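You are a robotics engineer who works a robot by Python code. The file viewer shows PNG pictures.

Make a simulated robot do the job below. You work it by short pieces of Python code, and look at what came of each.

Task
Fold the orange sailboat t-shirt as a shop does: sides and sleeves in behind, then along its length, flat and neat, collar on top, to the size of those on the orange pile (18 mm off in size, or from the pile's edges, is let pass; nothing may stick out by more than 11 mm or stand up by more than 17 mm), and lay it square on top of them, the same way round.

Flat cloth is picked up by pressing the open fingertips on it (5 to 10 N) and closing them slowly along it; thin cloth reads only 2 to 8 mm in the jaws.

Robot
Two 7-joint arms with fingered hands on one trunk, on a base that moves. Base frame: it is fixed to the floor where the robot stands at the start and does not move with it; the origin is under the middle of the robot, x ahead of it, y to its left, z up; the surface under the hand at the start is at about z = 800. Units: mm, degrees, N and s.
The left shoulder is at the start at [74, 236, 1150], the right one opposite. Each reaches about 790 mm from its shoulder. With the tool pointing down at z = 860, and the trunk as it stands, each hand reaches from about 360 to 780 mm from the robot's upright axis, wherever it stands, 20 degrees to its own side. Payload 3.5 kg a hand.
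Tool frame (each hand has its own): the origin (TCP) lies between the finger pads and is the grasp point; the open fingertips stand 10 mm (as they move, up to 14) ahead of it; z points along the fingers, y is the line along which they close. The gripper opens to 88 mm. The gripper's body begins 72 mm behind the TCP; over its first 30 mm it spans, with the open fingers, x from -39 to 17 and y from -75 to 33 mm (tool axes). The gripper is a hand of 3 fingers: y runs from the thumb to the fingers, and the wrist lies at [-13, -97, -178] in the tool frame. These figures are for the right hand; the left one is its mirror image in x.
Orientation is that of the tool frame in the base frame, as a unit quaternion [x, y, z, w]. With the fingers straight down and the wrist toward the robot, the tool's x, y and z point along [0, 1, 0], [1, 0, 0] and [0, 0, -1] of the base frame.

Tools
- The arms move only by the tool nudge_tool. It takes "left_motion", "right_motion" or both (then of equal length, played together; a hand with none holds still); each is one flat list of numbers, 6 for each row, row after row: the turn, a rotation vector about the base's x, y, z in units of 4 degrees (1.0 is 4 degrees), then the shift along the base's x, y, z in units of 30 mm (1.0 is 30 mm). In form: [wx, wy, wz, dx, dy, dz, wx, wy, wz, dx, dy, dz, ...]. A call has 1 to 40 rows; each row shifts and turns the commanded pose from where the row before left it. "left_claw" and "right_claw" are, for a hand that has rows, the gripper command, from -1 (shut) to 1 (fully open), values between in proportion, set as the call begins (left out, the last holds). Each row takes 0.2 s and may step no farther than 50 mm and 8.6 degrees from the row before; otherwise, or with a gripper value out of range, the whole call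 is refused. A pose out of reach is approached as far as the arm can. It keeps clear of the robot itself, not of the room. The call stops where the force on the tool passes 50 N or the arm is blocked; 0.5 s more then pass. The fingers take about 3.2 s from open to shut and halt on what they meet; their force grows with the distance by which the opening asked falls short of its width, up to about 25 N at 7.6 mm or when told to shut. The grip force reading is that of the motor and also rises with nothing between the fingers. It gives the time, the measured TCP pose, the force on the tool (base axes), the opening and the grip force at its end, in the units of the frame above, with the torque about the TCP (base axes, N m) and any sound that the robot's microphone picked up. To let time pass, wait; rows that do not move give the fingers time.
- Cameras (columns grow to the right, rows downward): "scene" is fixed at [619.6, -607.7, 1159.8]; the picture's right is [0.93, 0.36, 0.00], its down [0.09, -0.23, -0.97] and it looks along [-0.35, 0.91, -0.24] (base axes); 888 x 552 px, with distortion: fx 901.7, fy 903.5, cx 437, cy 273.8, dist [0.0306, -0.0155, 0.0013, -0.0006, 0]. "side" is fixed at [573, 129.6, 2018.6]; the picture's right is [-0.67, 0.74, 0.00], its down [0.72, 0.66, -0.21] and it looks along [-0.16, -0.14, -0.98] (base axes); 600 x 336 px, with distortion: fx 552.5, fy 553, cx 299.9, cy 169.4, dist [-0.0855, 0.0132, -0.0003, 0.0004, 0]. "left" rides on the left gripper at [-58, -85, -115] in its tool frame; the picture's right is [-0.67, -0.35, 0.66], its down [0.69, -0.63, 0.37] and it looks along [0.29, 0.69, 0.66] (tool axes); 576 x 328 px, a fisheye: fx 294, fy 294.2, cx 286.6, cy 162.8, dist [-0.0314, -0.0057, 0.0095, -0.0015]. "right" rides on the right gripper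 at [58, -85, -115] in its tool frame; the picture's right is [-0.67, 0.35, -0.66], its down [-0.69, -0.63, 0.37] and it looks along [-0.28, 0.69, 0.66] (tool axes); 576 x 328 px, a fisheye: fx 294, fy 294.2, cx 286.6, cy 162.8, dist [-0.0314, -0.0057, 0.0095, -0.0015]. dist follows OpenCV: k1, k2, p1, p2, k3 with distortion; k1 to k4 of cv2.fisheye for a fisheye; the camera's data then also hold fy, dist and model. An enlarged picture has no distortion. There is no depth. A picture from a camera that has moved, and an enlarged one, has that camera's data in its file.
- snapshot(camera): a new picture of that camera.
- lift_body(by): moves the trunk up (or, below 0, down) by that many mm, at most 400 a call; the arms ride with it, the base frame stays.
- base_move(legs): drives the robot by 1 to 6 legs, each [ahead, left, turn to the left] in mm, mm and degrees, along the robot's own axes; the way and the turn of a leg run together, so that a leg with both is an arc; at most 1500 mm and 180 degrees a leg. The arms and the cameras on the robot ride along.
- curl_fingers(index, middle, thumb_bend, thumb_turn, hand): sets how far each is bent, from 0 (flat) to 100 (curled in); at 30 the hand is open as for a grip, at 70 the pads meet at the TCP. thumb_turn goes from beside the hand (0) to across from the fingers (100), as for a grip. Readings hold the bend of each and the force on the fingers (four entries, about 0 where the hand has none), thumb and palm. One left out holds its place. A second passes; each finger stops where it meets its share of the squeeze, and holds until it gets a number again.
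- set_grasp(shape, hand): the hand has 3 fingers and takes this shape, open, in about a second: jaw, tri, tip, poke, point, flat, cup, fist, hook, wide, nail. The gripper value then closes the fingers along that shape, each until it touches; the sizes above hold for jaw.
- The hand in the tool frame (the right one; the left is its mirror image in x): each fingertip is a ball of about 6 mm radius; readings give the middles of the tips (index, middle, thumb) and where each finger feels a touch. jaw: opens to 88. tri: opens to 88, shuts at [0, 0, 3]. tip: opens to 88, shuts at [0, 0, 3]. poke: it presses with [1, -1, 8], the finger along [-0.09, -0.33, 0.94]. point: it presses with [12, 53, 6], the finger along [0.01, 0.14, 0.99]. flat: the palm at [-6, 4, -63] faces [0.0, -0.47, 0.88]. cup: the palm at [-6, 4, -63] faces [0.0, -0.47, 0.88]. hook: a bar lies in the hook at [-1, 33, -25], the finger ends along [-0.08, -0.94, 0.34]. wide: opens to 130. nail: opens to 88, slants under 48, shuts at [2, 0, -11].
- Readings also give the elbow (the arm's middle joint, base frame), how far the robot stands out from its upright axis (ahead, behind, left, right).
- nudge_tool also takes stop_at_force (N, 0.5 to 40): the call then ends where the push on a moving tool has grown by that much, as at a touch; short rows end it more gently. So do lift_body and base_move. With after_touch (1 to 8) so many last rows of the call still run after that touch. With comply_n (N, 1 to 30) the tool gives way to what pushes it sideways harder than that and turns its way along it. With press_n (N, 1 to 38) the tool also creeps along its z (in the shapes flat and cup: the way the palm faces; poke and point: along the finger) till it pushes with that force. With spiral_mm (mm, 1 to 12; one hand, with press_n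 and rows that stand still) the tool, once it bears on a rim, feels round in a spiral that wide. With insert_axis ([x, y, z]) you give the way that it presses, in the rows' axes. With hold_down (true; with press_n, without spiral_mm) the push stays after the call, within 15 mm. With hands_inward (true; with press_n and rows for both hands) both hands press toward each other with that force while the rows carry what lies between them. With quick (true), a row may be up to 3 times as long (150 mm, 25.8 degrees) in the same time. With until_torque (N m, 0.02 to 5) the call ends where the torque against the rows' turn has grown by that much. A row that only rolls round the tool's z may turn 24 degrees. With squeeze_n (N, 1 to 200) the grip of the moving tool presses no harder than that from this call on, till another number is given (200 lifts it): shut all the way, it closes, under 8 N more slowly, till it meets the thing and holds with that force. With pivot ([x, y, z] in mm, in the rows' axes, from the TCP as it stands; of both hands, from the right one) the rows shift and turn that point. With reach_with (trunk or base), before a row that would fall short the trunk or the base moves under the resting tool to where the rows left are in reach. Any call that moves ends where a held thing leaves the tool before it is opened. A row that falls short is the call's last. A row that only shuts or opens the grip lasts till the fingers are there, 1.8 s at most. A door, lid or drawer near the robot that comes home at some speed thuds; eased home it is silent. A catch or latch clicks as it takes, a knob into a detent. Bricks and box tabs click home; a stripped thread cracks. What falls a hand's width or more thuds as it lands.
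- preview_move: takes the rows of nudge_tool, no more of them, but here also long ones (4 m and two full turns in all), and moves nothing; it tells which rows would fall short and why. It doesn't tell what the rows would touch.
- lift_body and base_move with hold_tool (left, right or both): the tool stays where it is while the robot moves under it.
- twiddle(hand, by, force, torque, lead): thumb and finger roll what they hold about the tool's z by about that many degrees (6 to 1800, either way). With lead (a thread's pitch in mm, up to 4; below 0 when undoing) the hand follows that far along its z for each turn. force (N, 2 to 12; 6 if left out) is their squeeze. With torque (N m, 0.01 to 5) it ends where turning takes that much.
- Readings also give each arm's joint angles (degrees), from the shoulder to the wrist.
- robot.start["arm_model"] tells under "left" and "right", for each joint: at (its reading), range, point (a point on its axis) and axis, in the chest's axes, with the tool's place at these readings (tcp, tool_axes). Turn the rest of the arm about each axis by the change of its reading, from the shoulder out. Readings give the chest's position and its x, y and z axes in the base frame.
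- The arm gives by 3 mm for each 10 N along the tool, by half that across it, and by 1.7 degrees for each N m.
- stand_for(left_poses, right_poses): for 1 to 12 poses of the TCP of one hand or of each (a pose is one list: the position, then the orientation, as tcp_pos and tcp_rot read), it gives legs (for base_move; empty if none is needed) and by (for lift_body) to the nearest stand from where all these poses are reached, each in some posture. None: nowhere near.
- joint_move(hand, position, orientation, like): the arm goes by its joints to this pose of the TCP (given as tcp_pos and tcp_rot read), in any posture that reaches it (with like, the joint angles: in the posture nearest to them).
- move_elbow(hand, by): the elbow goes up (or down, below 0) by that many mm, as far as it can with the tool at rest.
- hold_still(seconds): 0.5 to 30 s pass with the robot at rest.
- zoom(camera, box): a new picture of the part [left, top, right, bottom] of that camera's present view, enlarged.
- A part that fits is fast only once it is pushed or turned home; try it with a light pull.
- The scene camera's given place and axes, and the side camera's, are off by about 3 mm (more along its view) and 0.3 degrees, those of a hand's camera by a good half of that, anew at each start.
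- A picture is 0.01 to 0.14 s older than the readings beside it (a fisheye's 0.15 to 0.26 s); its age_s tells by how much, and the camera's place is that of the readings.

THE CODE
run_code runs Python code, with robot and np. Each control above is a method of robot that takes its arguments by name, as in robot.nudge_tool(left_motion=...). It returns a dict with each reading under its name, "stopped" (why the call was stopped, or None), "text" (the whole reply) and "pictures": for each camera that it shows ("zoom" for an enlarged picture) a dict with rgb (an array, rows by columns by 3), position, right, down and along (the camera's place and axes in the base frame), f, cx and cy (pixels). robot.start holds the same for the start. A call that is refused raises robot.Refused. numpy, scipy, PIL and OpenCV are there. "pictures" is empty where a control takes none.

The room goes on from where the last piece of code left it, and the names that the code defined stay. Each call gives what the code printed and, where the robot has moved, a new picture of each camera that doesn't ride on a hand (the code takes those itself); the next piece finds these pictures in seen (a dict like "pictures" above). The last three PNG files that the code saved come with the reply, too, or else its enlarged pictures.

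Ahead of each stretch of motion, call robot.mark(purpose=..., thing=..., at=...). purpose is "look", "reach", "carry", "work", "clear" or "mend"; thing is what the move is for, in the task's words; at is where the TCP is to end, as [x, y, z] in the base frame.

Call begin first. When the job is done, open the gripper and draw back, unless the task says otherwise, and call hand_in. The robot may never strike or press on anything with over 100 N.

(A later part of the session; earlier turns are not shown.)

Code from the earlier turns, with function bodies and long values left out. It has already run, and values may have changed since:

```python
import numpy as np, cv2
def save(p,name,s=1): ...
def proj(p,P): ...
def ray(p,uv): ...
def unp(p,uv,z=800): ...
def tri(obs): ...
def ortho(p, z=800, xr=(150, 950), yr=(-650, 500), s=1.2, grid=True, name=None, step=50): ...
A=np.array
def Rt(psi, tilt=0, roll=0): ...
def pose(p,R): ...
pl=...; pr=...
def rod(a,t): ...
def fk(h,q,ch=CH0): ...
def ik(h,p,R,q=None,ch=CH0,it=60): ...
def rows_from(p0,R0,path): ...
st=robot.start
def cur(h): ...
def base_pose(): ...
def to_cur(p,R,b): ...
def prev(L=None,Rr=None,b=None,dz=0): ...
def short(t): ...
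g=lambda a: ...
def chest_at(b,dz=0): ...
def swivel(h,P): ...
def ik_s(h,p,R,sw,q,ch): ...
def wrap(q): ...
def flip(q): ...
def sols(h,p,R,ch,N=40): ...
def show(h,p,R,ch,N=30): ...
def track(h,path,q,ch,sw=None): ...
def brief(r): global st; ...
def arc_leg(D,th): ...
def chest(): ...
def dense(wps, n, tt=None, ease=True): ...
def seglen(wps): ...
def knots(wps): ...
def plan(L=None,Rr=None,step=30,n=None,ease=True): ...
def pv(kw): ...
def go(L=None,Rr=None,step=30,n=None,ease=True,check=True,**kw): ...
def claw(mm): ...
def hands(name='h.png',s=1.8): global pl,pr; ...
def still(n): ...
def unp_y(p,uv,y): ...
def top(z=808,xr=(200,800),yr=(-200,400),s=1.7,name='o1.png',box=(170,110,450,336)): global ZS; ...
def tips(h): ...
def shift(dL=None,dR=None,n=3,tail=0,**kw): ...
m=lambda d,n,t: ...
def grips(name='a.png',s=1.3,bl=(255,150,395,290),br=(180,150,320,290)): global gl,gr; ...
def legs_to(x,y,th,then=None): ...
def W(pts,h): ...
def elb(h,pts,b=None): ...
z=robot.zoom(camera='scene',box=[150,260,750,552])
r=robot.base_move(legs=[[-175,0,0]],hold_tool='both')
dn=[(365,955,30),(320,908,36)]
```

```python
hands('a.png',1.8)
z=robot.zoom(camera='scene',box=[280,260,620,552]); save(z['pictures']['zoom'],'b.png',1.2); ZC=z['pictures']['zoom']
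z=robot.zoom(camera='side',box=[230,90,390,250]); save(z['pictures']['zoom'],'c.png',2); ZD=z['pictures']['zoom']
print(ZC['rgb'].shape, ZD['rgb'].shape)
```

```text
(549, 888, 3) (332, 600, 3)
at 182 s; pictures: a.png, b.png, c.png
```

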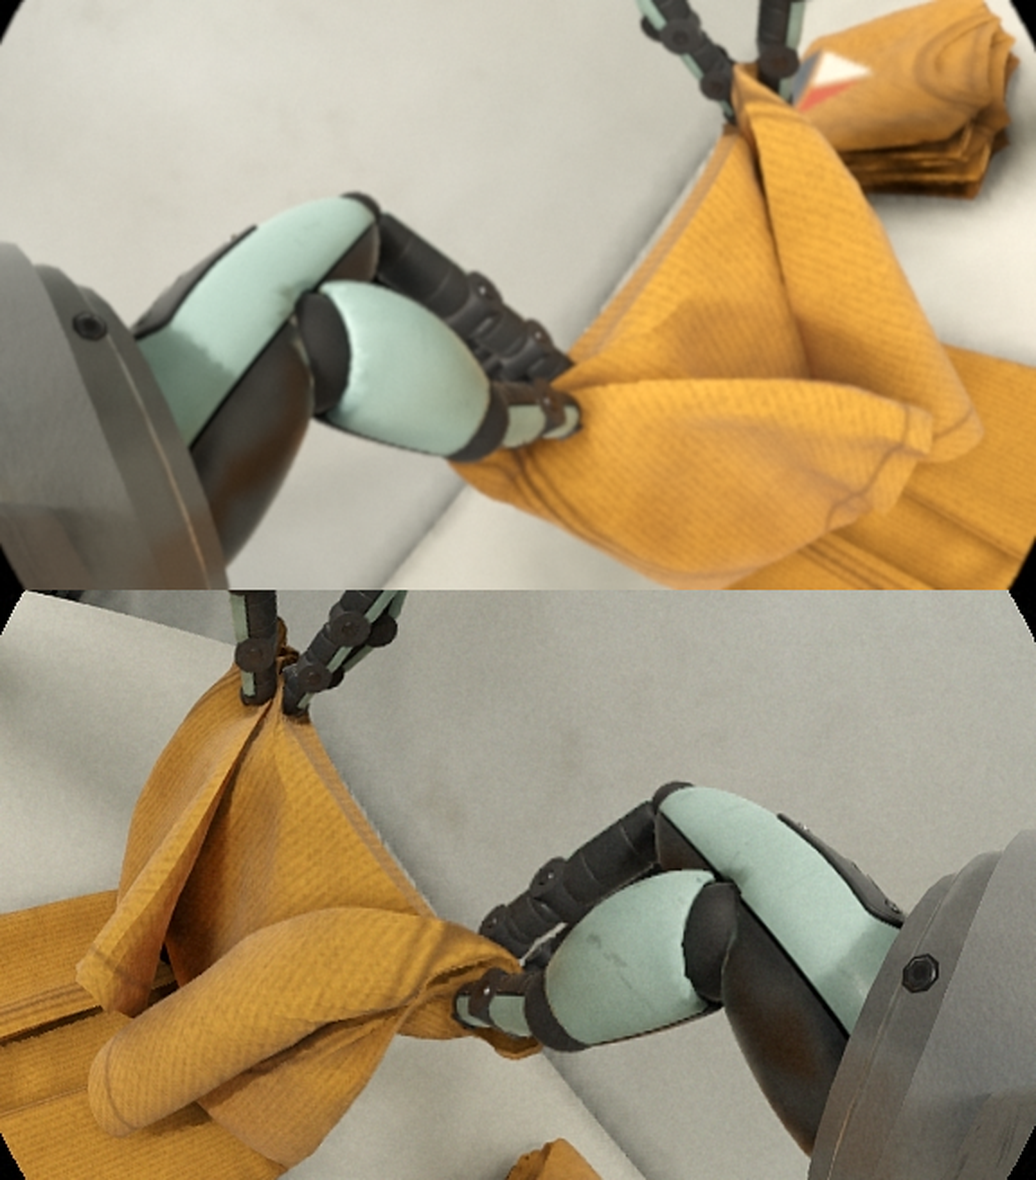

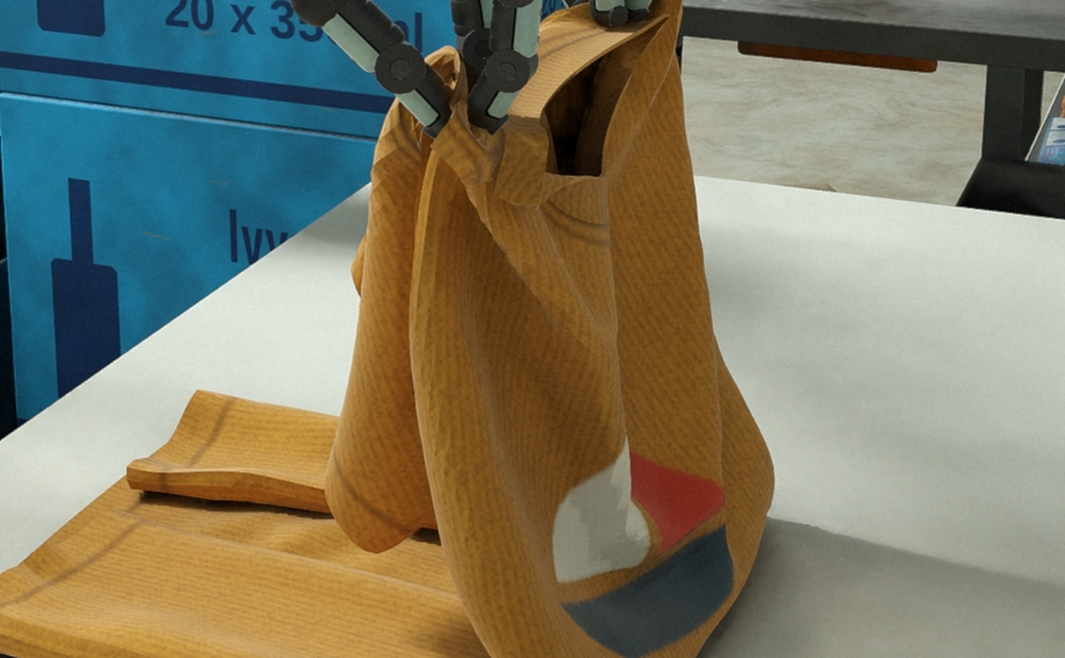

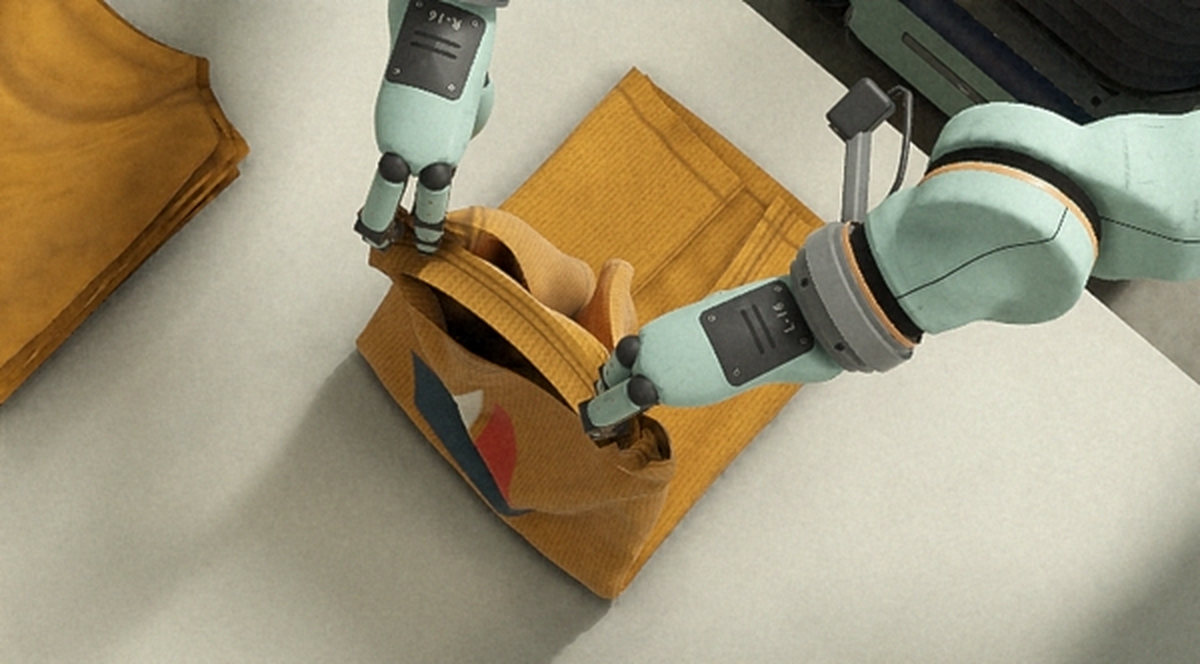

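```python
print(tri([(pl,(930/1.8,415/1.8)),(pr,(80/1.8,(968-590)/1.8))]))
print(tri([(pl,(975/1.8,440/1.8)),(pr,(100/1.8,(1110-590)/1.8))]))
print(tri([(ZC,(375/1.2,552/1.2)),(pr,(120/1.8,(1130-590)/1.8))]))
print(tri([(ZC,(355/1.2,275/1.2)),(ZD,(620/2,262/2))]))
print(unp(ZD,(610/2,598/2),808),unp(ZD,(358/2,345/2),808),unp(ZD,(633/2,68/2),808))
```

```text
(array([337.7, -29.5, 933.4]), [np.float64(1.3302488326020292), np.float64(1.330248832601963)])
(array([348. , -54.4, 857.2]), [np.float64(0.4728585006172496), np.float64(0.47285850061719426)])
(array([362.2, -60.4, 834.8]), [np.float64(2.144888658101495), np.float64(2.1448886581013507)])
(array([347.7, -31.4, 918.4]), [np.float64(2.2345012391667995), np.float64(2.2345012391669745)])
[[467.4  71.3 808. ]] [[ 457. -121.  808.]] [[ 239.7 -115.3  808. ]]
at 182 s; pictures: none, as the robot has not moved
```

```python
def W2(pts,yL=29,yR=-98):
    return ([(A([x,yL,z]),Rt(-ps,t)) for x,z,t,ps in pts],[(A([x,yR,z]),Rt(ps,t)) for x,z,t,ps in pts])
L,Rr=W2([(362,957,34,19),(312,905,42,16)])
r=go(L,Rr,step=25)
def look(sb=[180,300,620,552],db=[230,90,400,250]):
    global ZC,ZD
    hands('a.png',1.6)
    ZC=robot.zoom(camera='scene',box=sb)['pictures']['zoom']; save(ZC,'b.png',1.2)
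    ZD=robot.zoom(camera='side',box=db)['pictures']['zoom']; save(ZD,'c.png',2)
look()
print(st['left_elbow'],st['right_elbow'])
```

```text
t 183.2 stopped None base [-346.2, -21.6, -0.4] chest [-327.0, -21.9, 1142.8]
  left [310.3, 28.8, 906.2] y [0.71, -0.2, 0.67] z [0.65, -0.18, -0.74] F [2.7, 1.3, 0.6] open 0.0 grip 25.0 q [55, 35, -54, 92, -2, -52, 90]
  right [311.0, -97.6, 905.9] y [0.71, 0.2, 0.67] z [0.64, 0.18, -0.74] F [-1.0, 2.5, 1.7] open 0.0 grip 25.1 q [40, 20, -27, 92, 4, -43, 50]
[-42.0, 326.0, 981.0] [-98.0, -327.0, 908.0]
at 183 s; pictures: scene, side, a.png, b.png, c.png
```

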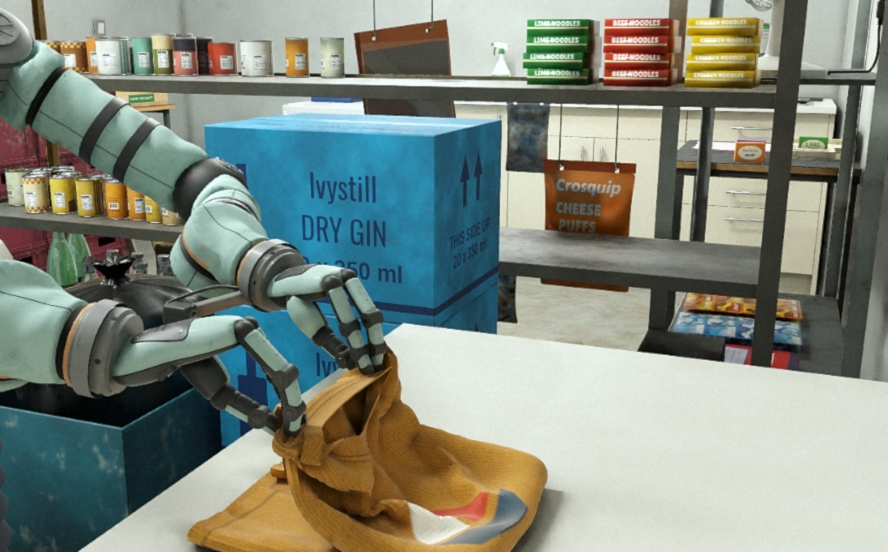

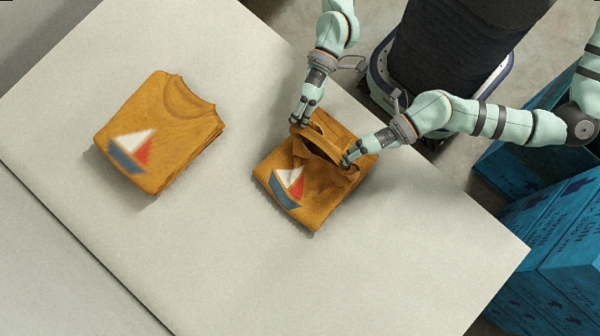

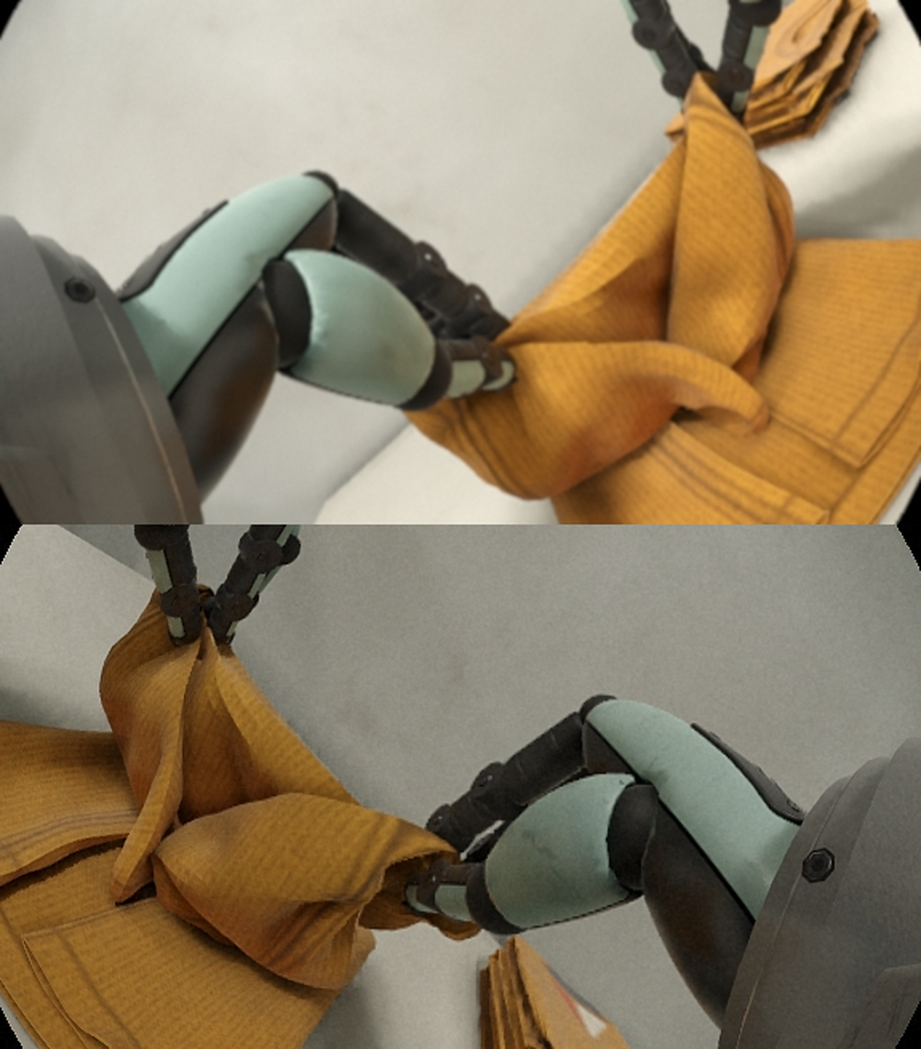

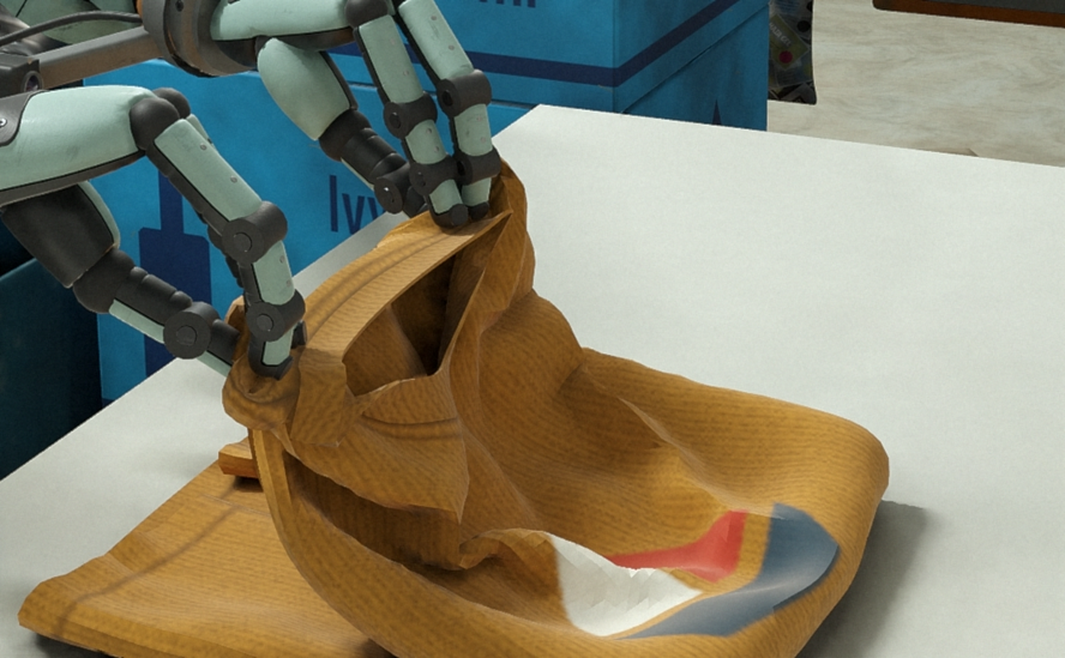

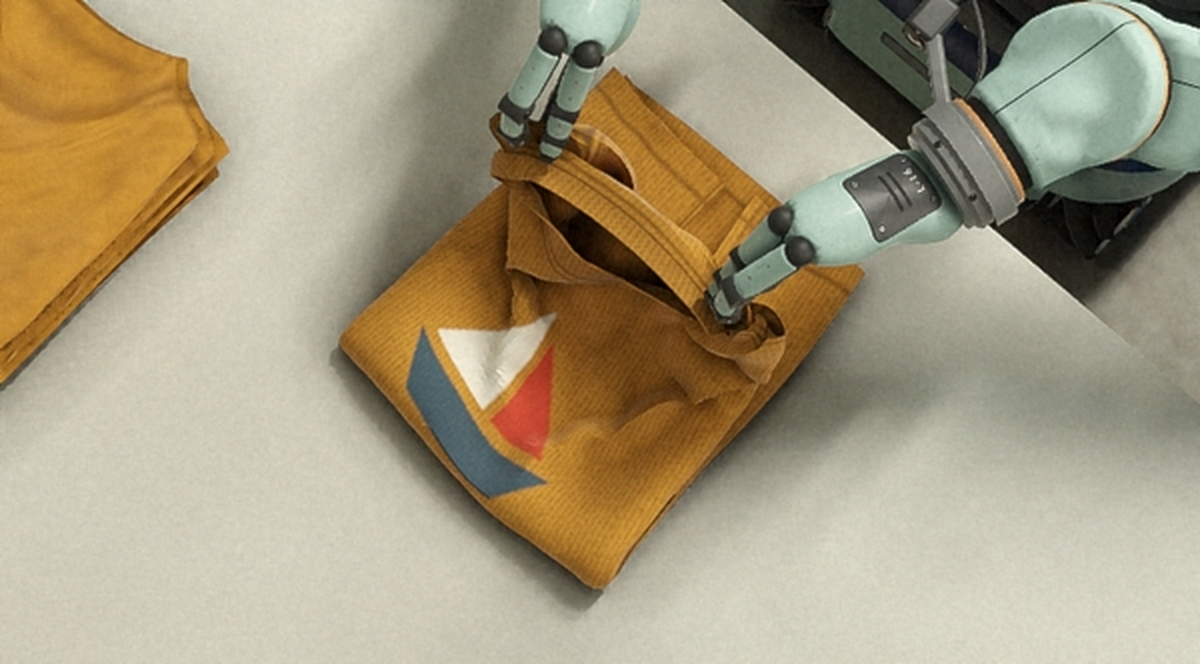

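```python
L,Rr=W2([(275,870,47,15),(250,846,50,15)])
r=go(L,Rr,step=18)
look(sb=[150,330,590,552],db=[230,90,400,250])
print(st['left_elbow'],st['right_elbow'])
ortho(ZD,z=820,xr=(150,520),yr=(-200,150),s=2.6,name='c.png',step=25);
```

```text
t 184.9 stopped None base [-346.2, -21.6, -0.4] chest [-327.6, -21.9, 1142.6]
  left [250.1, 29.2, 844.7] y [0.62, -0.17, 0.76] z [0.74, -0.2, -0.65] F [2.8, 1.8, 1.3] open 0.0 grip 24.5 q [39, 31, -54, 95, -31, -51, 102]
  right [249.7, -98.5, 844.8] y [0.62, 0.17, 0.76] z [0.74, 0.2, -0.65] F [-2.9, 3.9, 1.9] open 0.0 grip 25.1 q [22, 12, -24, 96, -24, -25, 52]
[-104.0, 327.0, 918.0] [-190.0, -303.0, 854.0]
at 185 s; pictures: scene, side, a.png, b.png, c.png
```

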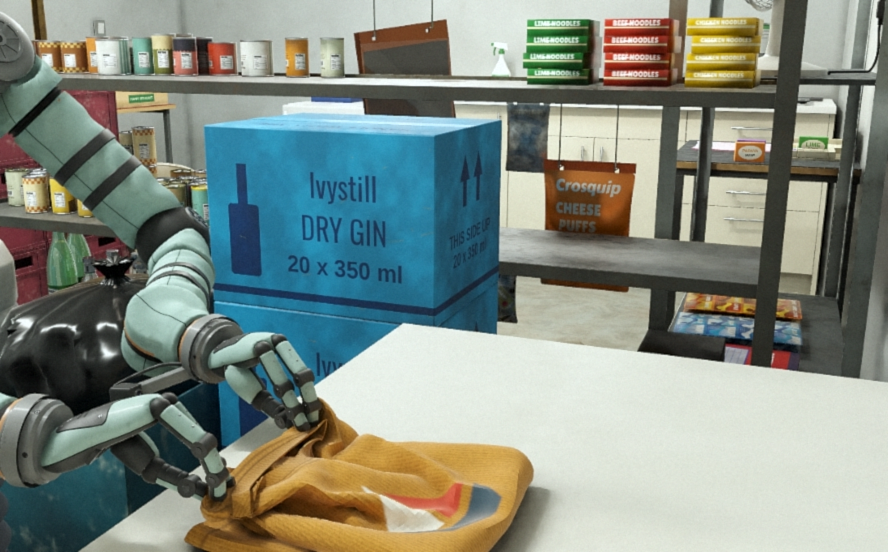

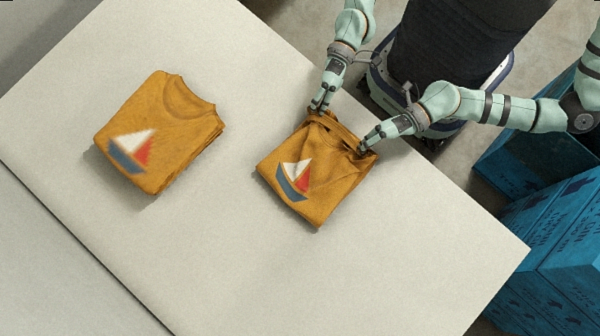

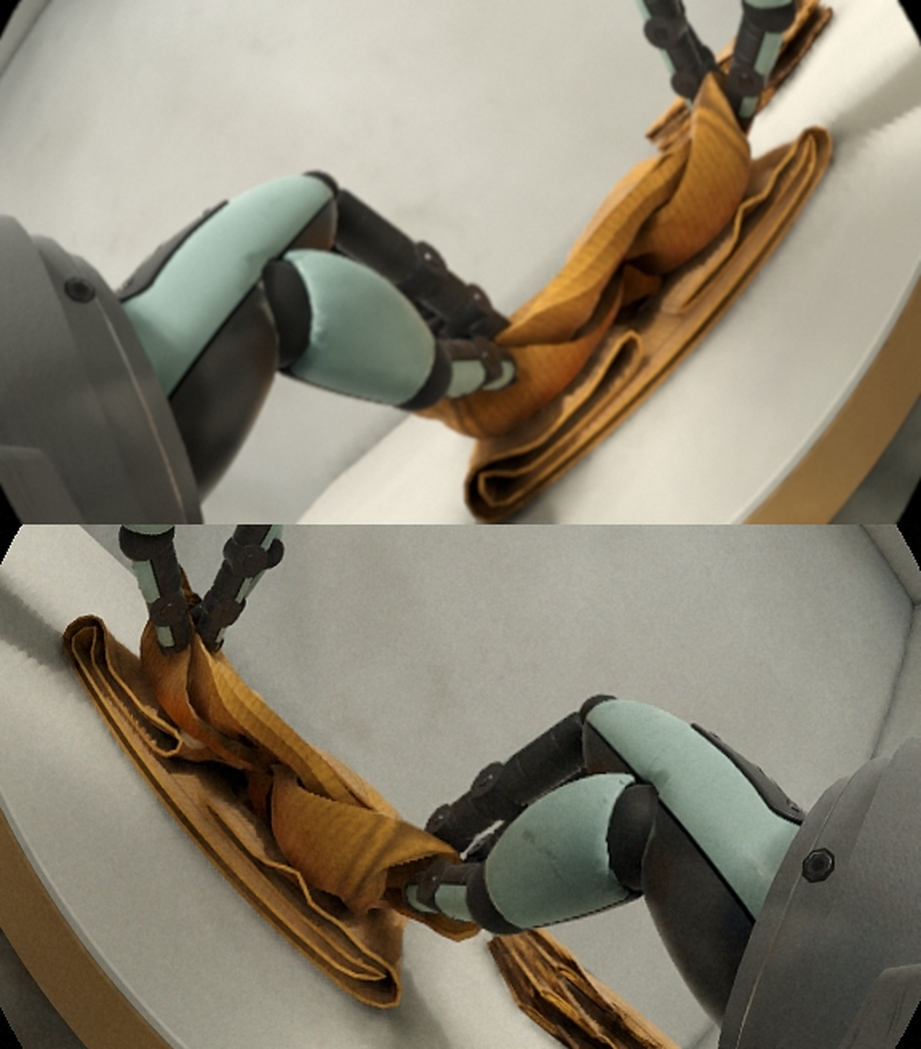

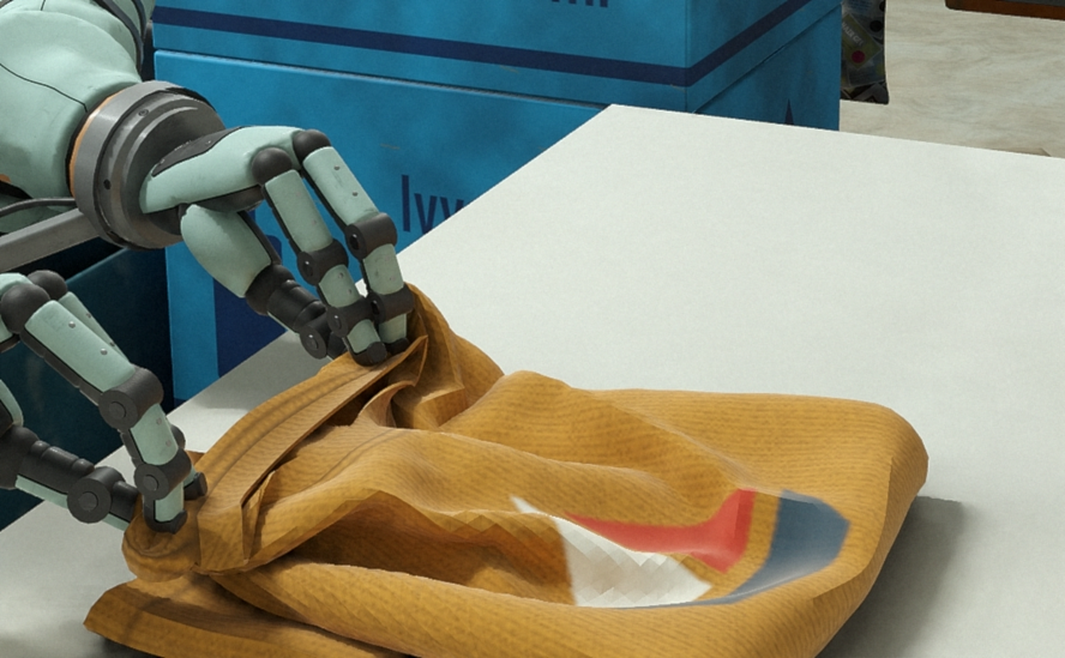

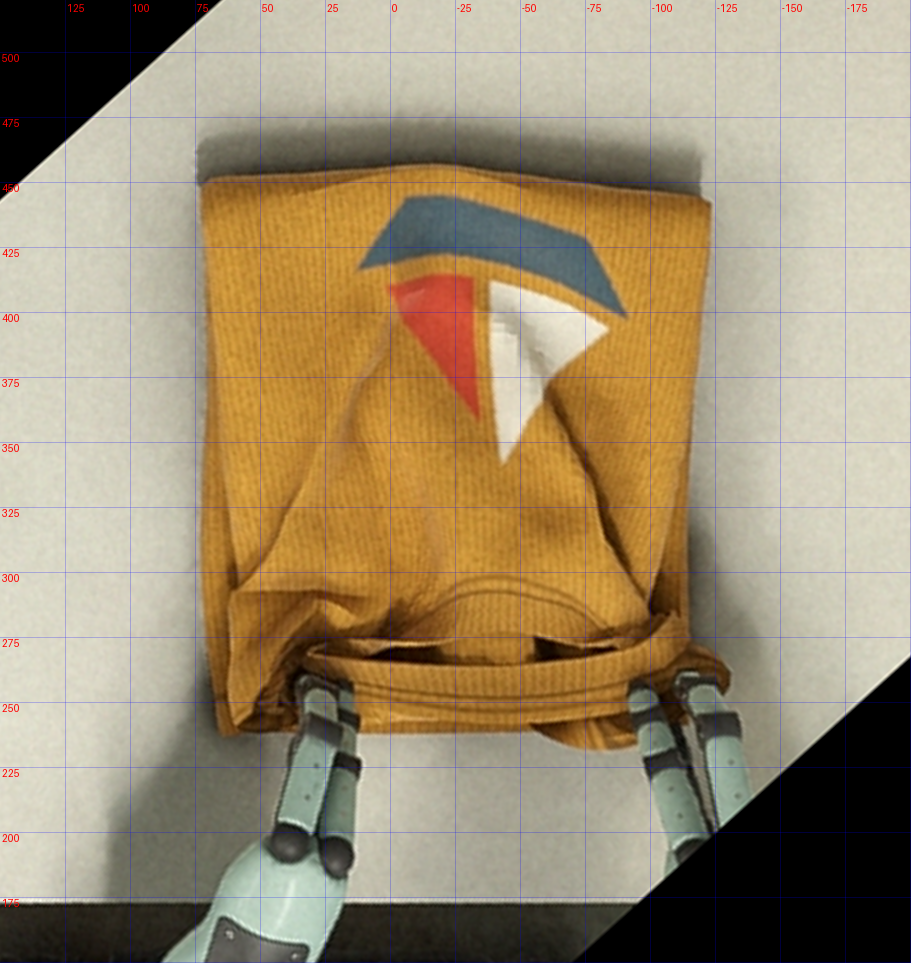

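```python
robot.mark(purpose="clear", thing="orange sailboat t-shirt: let the collar go", at=[246,-35,842])
r=robot.nudge_tool(left_motion=m([-3,0,-3],3,5),right_motion=m([-3,0,-3],3,5),left_claw=claw(34),right_claw=claw(34)); brief(r)
print(tips('left'),tips('right'))
look(sb=[150,330,590,552],db=[230,90,400,250])
ortho(ZD,z=825,xr=(150,520),yr=(-200,150),s=2.6,name='c.png',step=25);
```

```text
t 186.6 stopped None base [-346.2, -21.6, -0.4] chest [-327.5, -21.8, 1142.6]
  left [247.7, 28.9, 842.3] y [0.62, -0.17, 0.76] z [0.74, -0.2, -0.65] F [1.2, 2.8, -0.3] open 35.6 grip 0.1 q [39, 31, -54, 96, -32, -51, 103]
  right [247.8, -98.3, 842.5] y [0.62, 0.17, 0.76] z [0.74, 0.2, -0.65] F [-2.3, 3.1, 2.2] open 33.6 grip 0.1 q [22, 11, -24, 96, -25, -25, 52]
[[263.0, 19.4, 858.2], [266.6, 33.7, 858.3], [234.6, 33.9, 822.3]] [[263.5, -88.9, 858.4], [266.7, -101.6, 857.9], [235.2, -102.2, 822.6]]
at 187 s; pictures: scene, side, a.png, b.png, c.png
```

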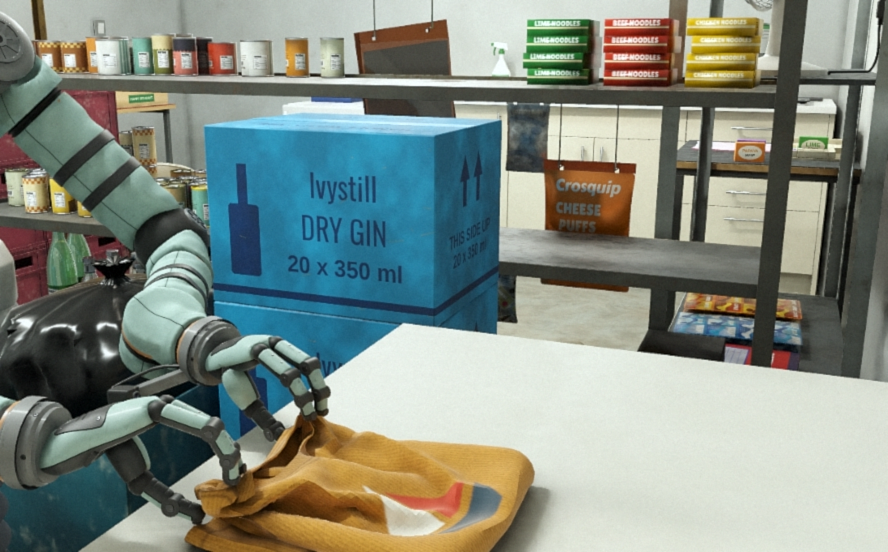

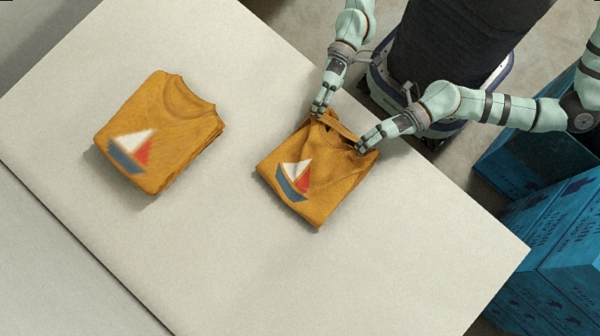

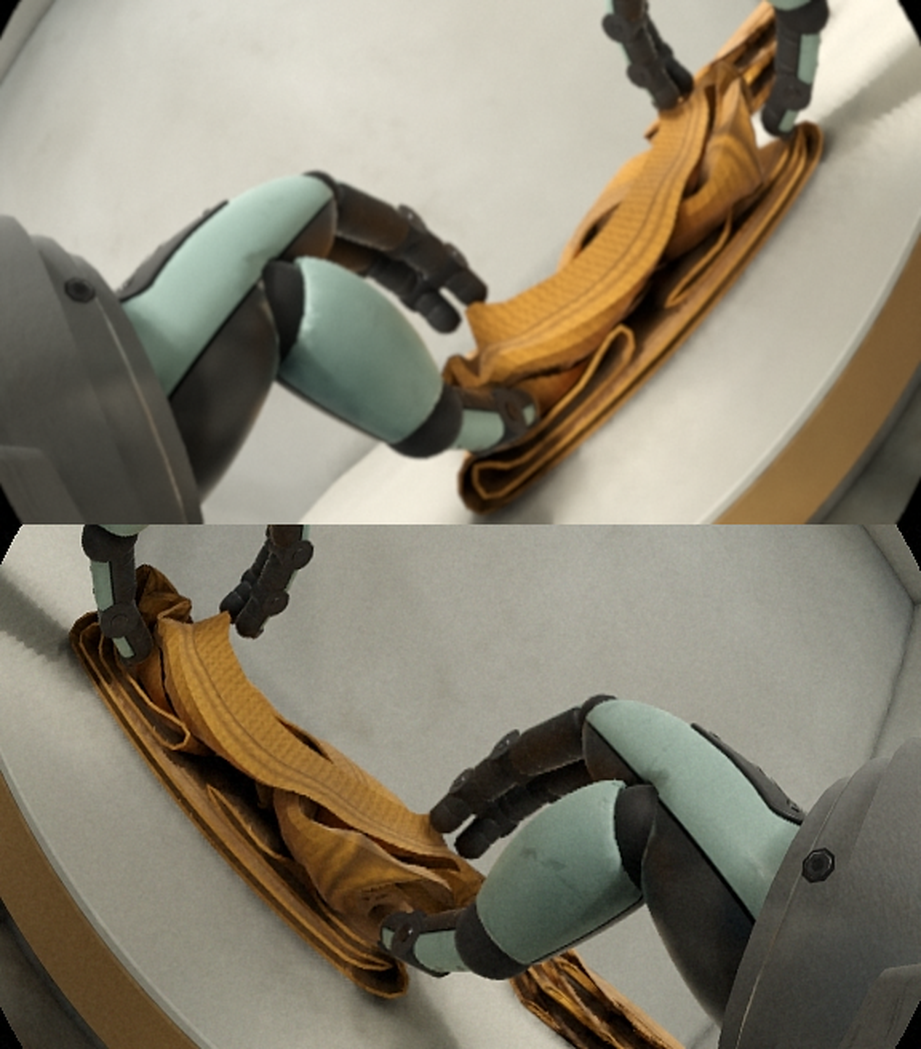

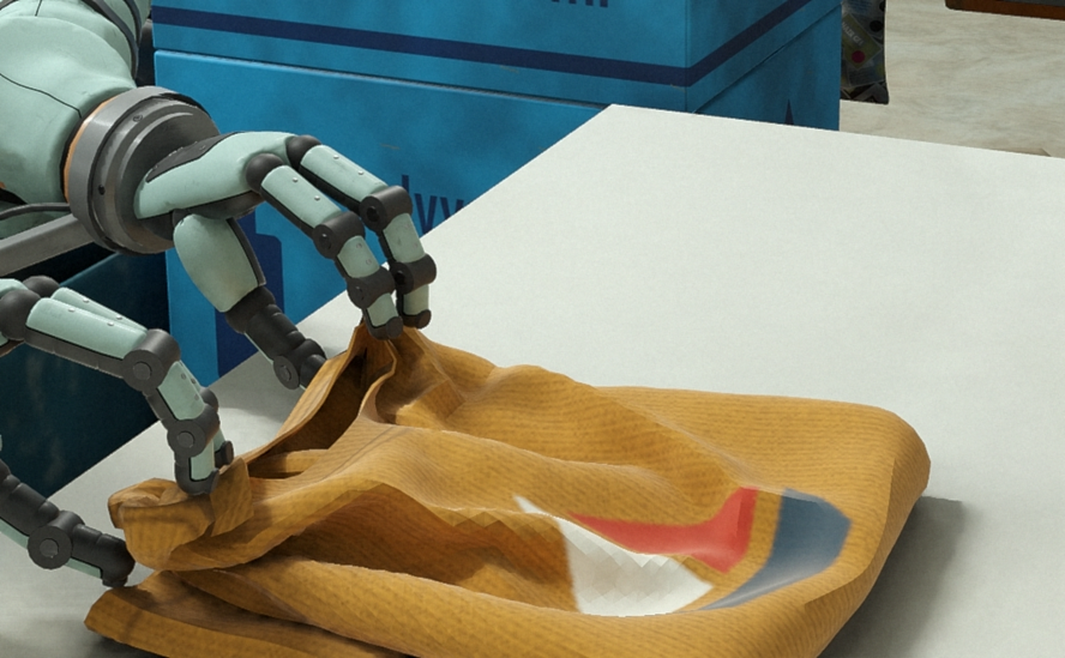

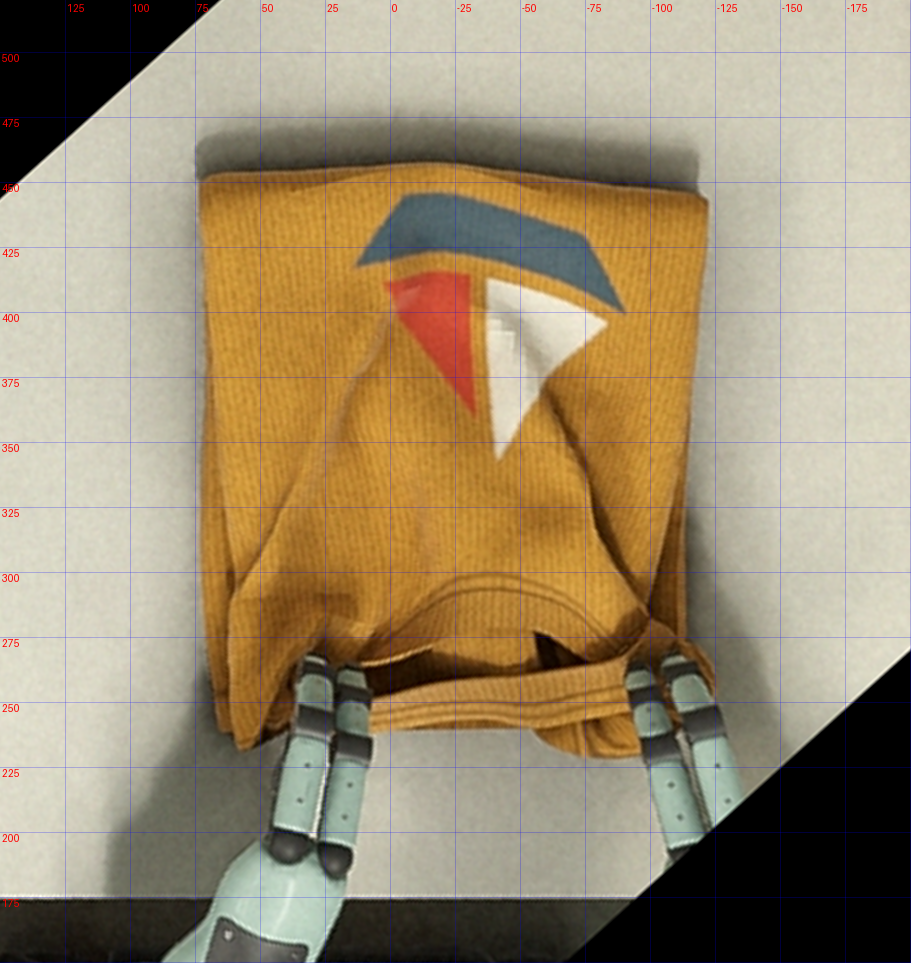

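```python
def F(p,psi,t,op):
    R=Rt(psi,t); return (A(p,float)-R.apply([0,op/2+6,3]),R)
def TH(p,psi,t,op):
    R=Rt(psi,t); return (A(p,float)-R.apply([0,-op/2-6,3]),R)
robot.mark(purpose="work", thing="orange sailboat t-shirt: brush the collar flat", at=[165,-35,828])
seq=[((266,864),45,37),((269,868),38,43),((274,870),31,49),((280,869),24,55),((286,866),17,61),((290,860),11,66),((291,852),6,70),((288,846),3,70)]
L=[F((x-(x-265)*0.35,27+i*0.3,z-(2 if i>3 else 0)),-16,t,op) for i,((x,z),t,op) in enumerate(seq)]
Rr=[F((x,-95.5-i*0.3,z),16,t,op) for i,((x,z),t,op) in enumerate(seq)]
def rows(h,P):
    p0,R0=cur(h); out=[]
    for p,R in P:
        out+=list(np.degrees((R*R0.inv()).as_rotvec())/4)+list((p-p0)/30); p0,R0=p,R
    return [float(v) for v in out]
kw=dict(left_motion=rows('left',L),right_motion=rows('right',Rr))
print(short(robot.preview_move(**kw)['text']) if True else '')
```

```text
every row is in reach
left fingertips at the last pose, as now bent (base frame): [[261.0, 30.0, 842.0], [265.0, 43.0, 842.0], [217.0, 47.0, 841.0]]
r
at 187 s; pictures: scene, side
```

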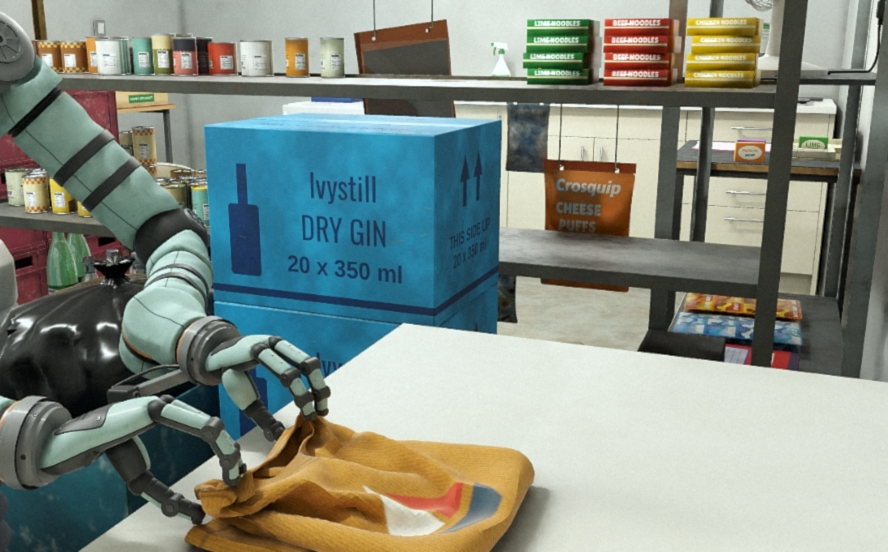

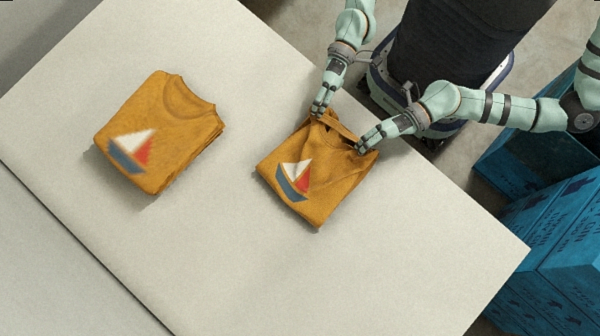

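```python
r=robot.nudge_tool(left_claw=claw(70),right_claw=claw(70),**kw); brief(r)
print(tips('left'),tips('right'))
look(sb=[150,330,590,552],db=[230,90,400,250])
ortho(ZD,z=825,xr=(150,520),yr=(-200,150),s=2.6,name='c.png',step=25);
```

```text
t 188.6 stopped None base [-346.2, -21.6, -0.4] chest [-326.4, -21.9, 1143.0]
  left [240.6, 41.0, 844.8] y [0.96, -0.27, 0.05] z [0.05, -0.02, -1.0] F [0.6, 2.5, 1.5] open 68.8 grip 0.0 q [62, 36, -55, 93, 56, -79, 73]
  right [248.2, -109.0, 847.0] y [0.96, 0.27, 0.06] z [0.05, 0.02, -1.0] F [0.5, 2.4, 1.3] open 71.2 grip 0.1 q [46, 19, -25, 91, 47, -92, 51]
[[278.6, 25.2, 844.0], [282.3, 38.9, 844.1], [200.5, 52.0, 839.7]] [[286.5, -92.7, 845.7], [289.5, -107.3, 845.0], [208.4, -120.3, 841.8]]
at 189 s; pictures: scene, side, a.png, b.png, c.png
```

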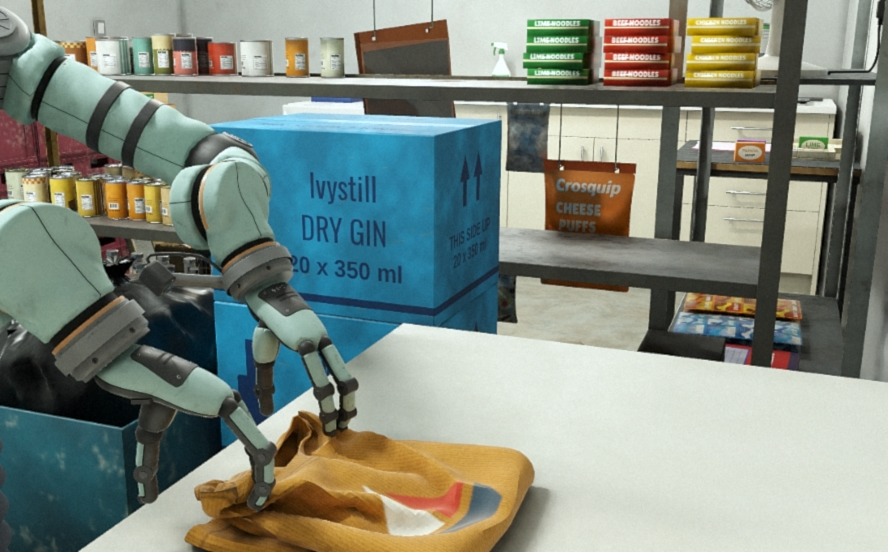

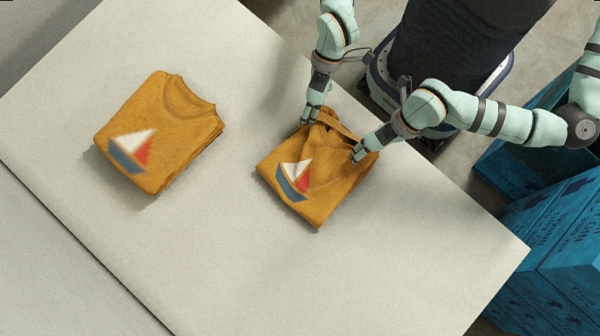

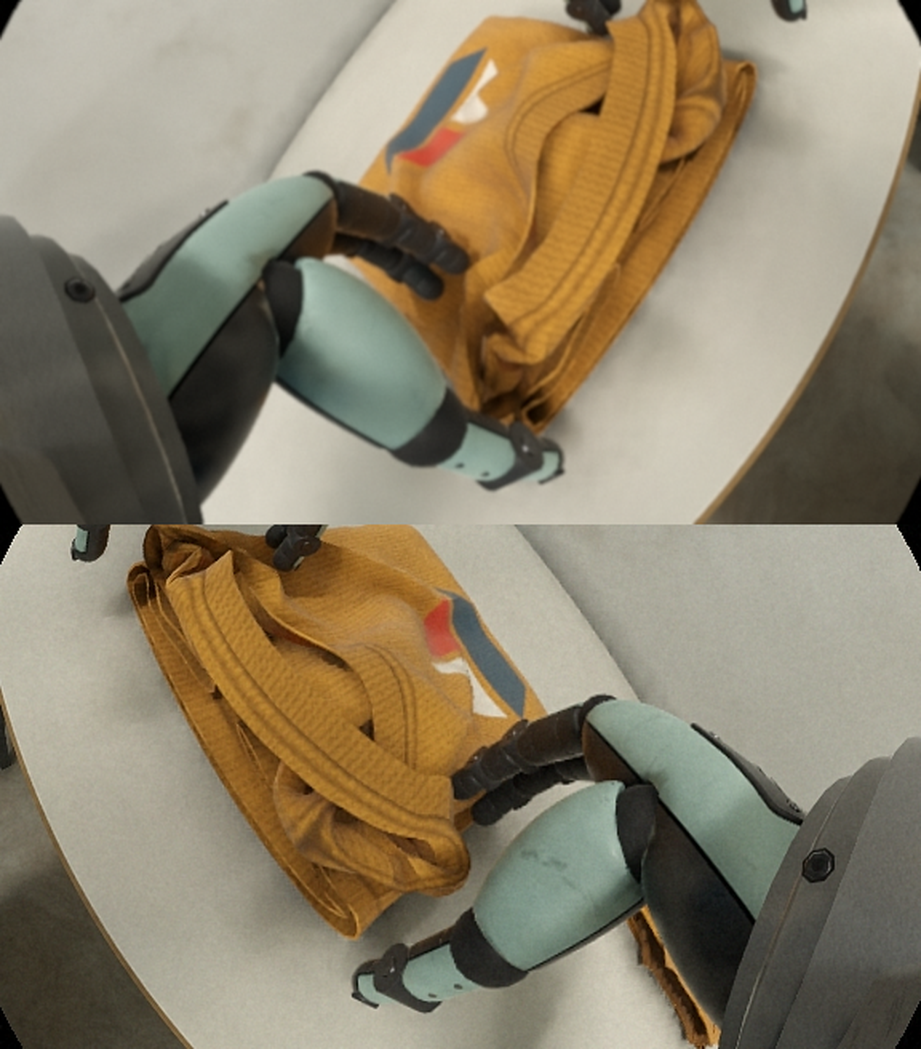

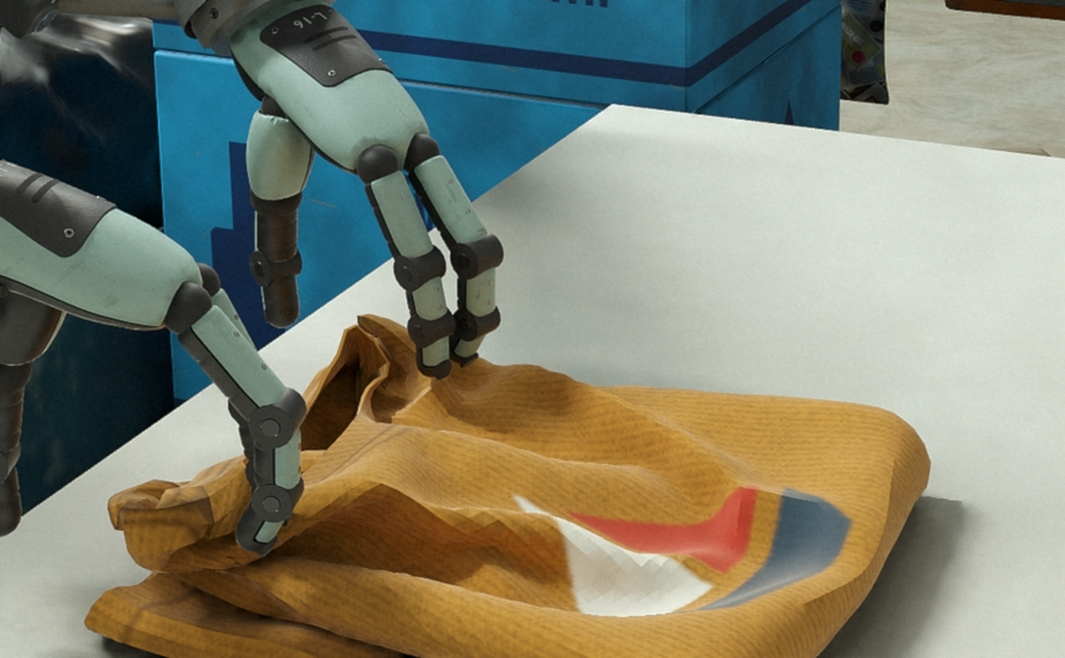

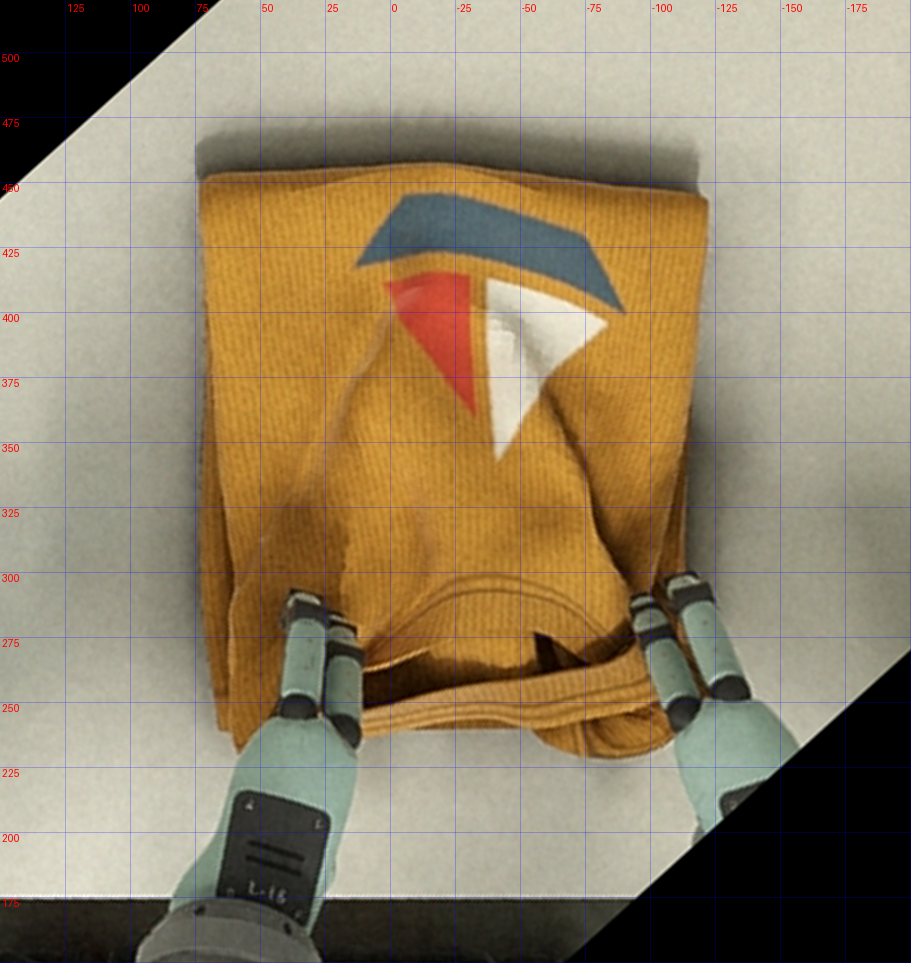

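```python
L=[F((258,32,840),-16,3,70),F((236,32,834),-16,2,70),F((218,32,828),-16,0,70)]
Rr=[F((264,-95,841),16,3,70),F((239,-95,835),16,2,70),F((218,-95,828),16,0,70)]
r=go(L,Rr,step=10)
print(tips('left'),tips('right'))
look(sb=[120,330,560,552],db=[230,80,400,250])
ortho(ZD,z=825,xr=(150,520),yr=(-200,150),s=2.6,name='c.png',step=25);
```

```text
t 190.7 stopped None base [-346.2, -21.6, -0.4] chest [-327.2, -21.8, 1143.1]
  left [178.1, 43.2, 830.7] y [0.96, -0.28, 0.0] z [0.0, 0.0, -1.0] F [0.5, -0.6, -0.6] open 68.8 grip 0.1 q [58, 39, -58, 105, 57, -87, 82]
  right [178.4, -106.0, 830.6] y [0.96, 0.28, 0.0] z [0.0, 0.0, -1.0] F [-0.1, -0.2, 0.4] open 71.2 grip 0.1 q [38, 19, -28, 104, 48, -102, 58]
[[215.9, 27.1, 827.7], [219.7, 40.8, 827.8], [137.9, 54.6, 827.9]] [[216.5, -89.5, 827.1], [219.5, -104.2, 826.4], [138.4, -117.6, 827.6]]
at 191 s; pictures: scene, side, a.png, b.png, c.png
```

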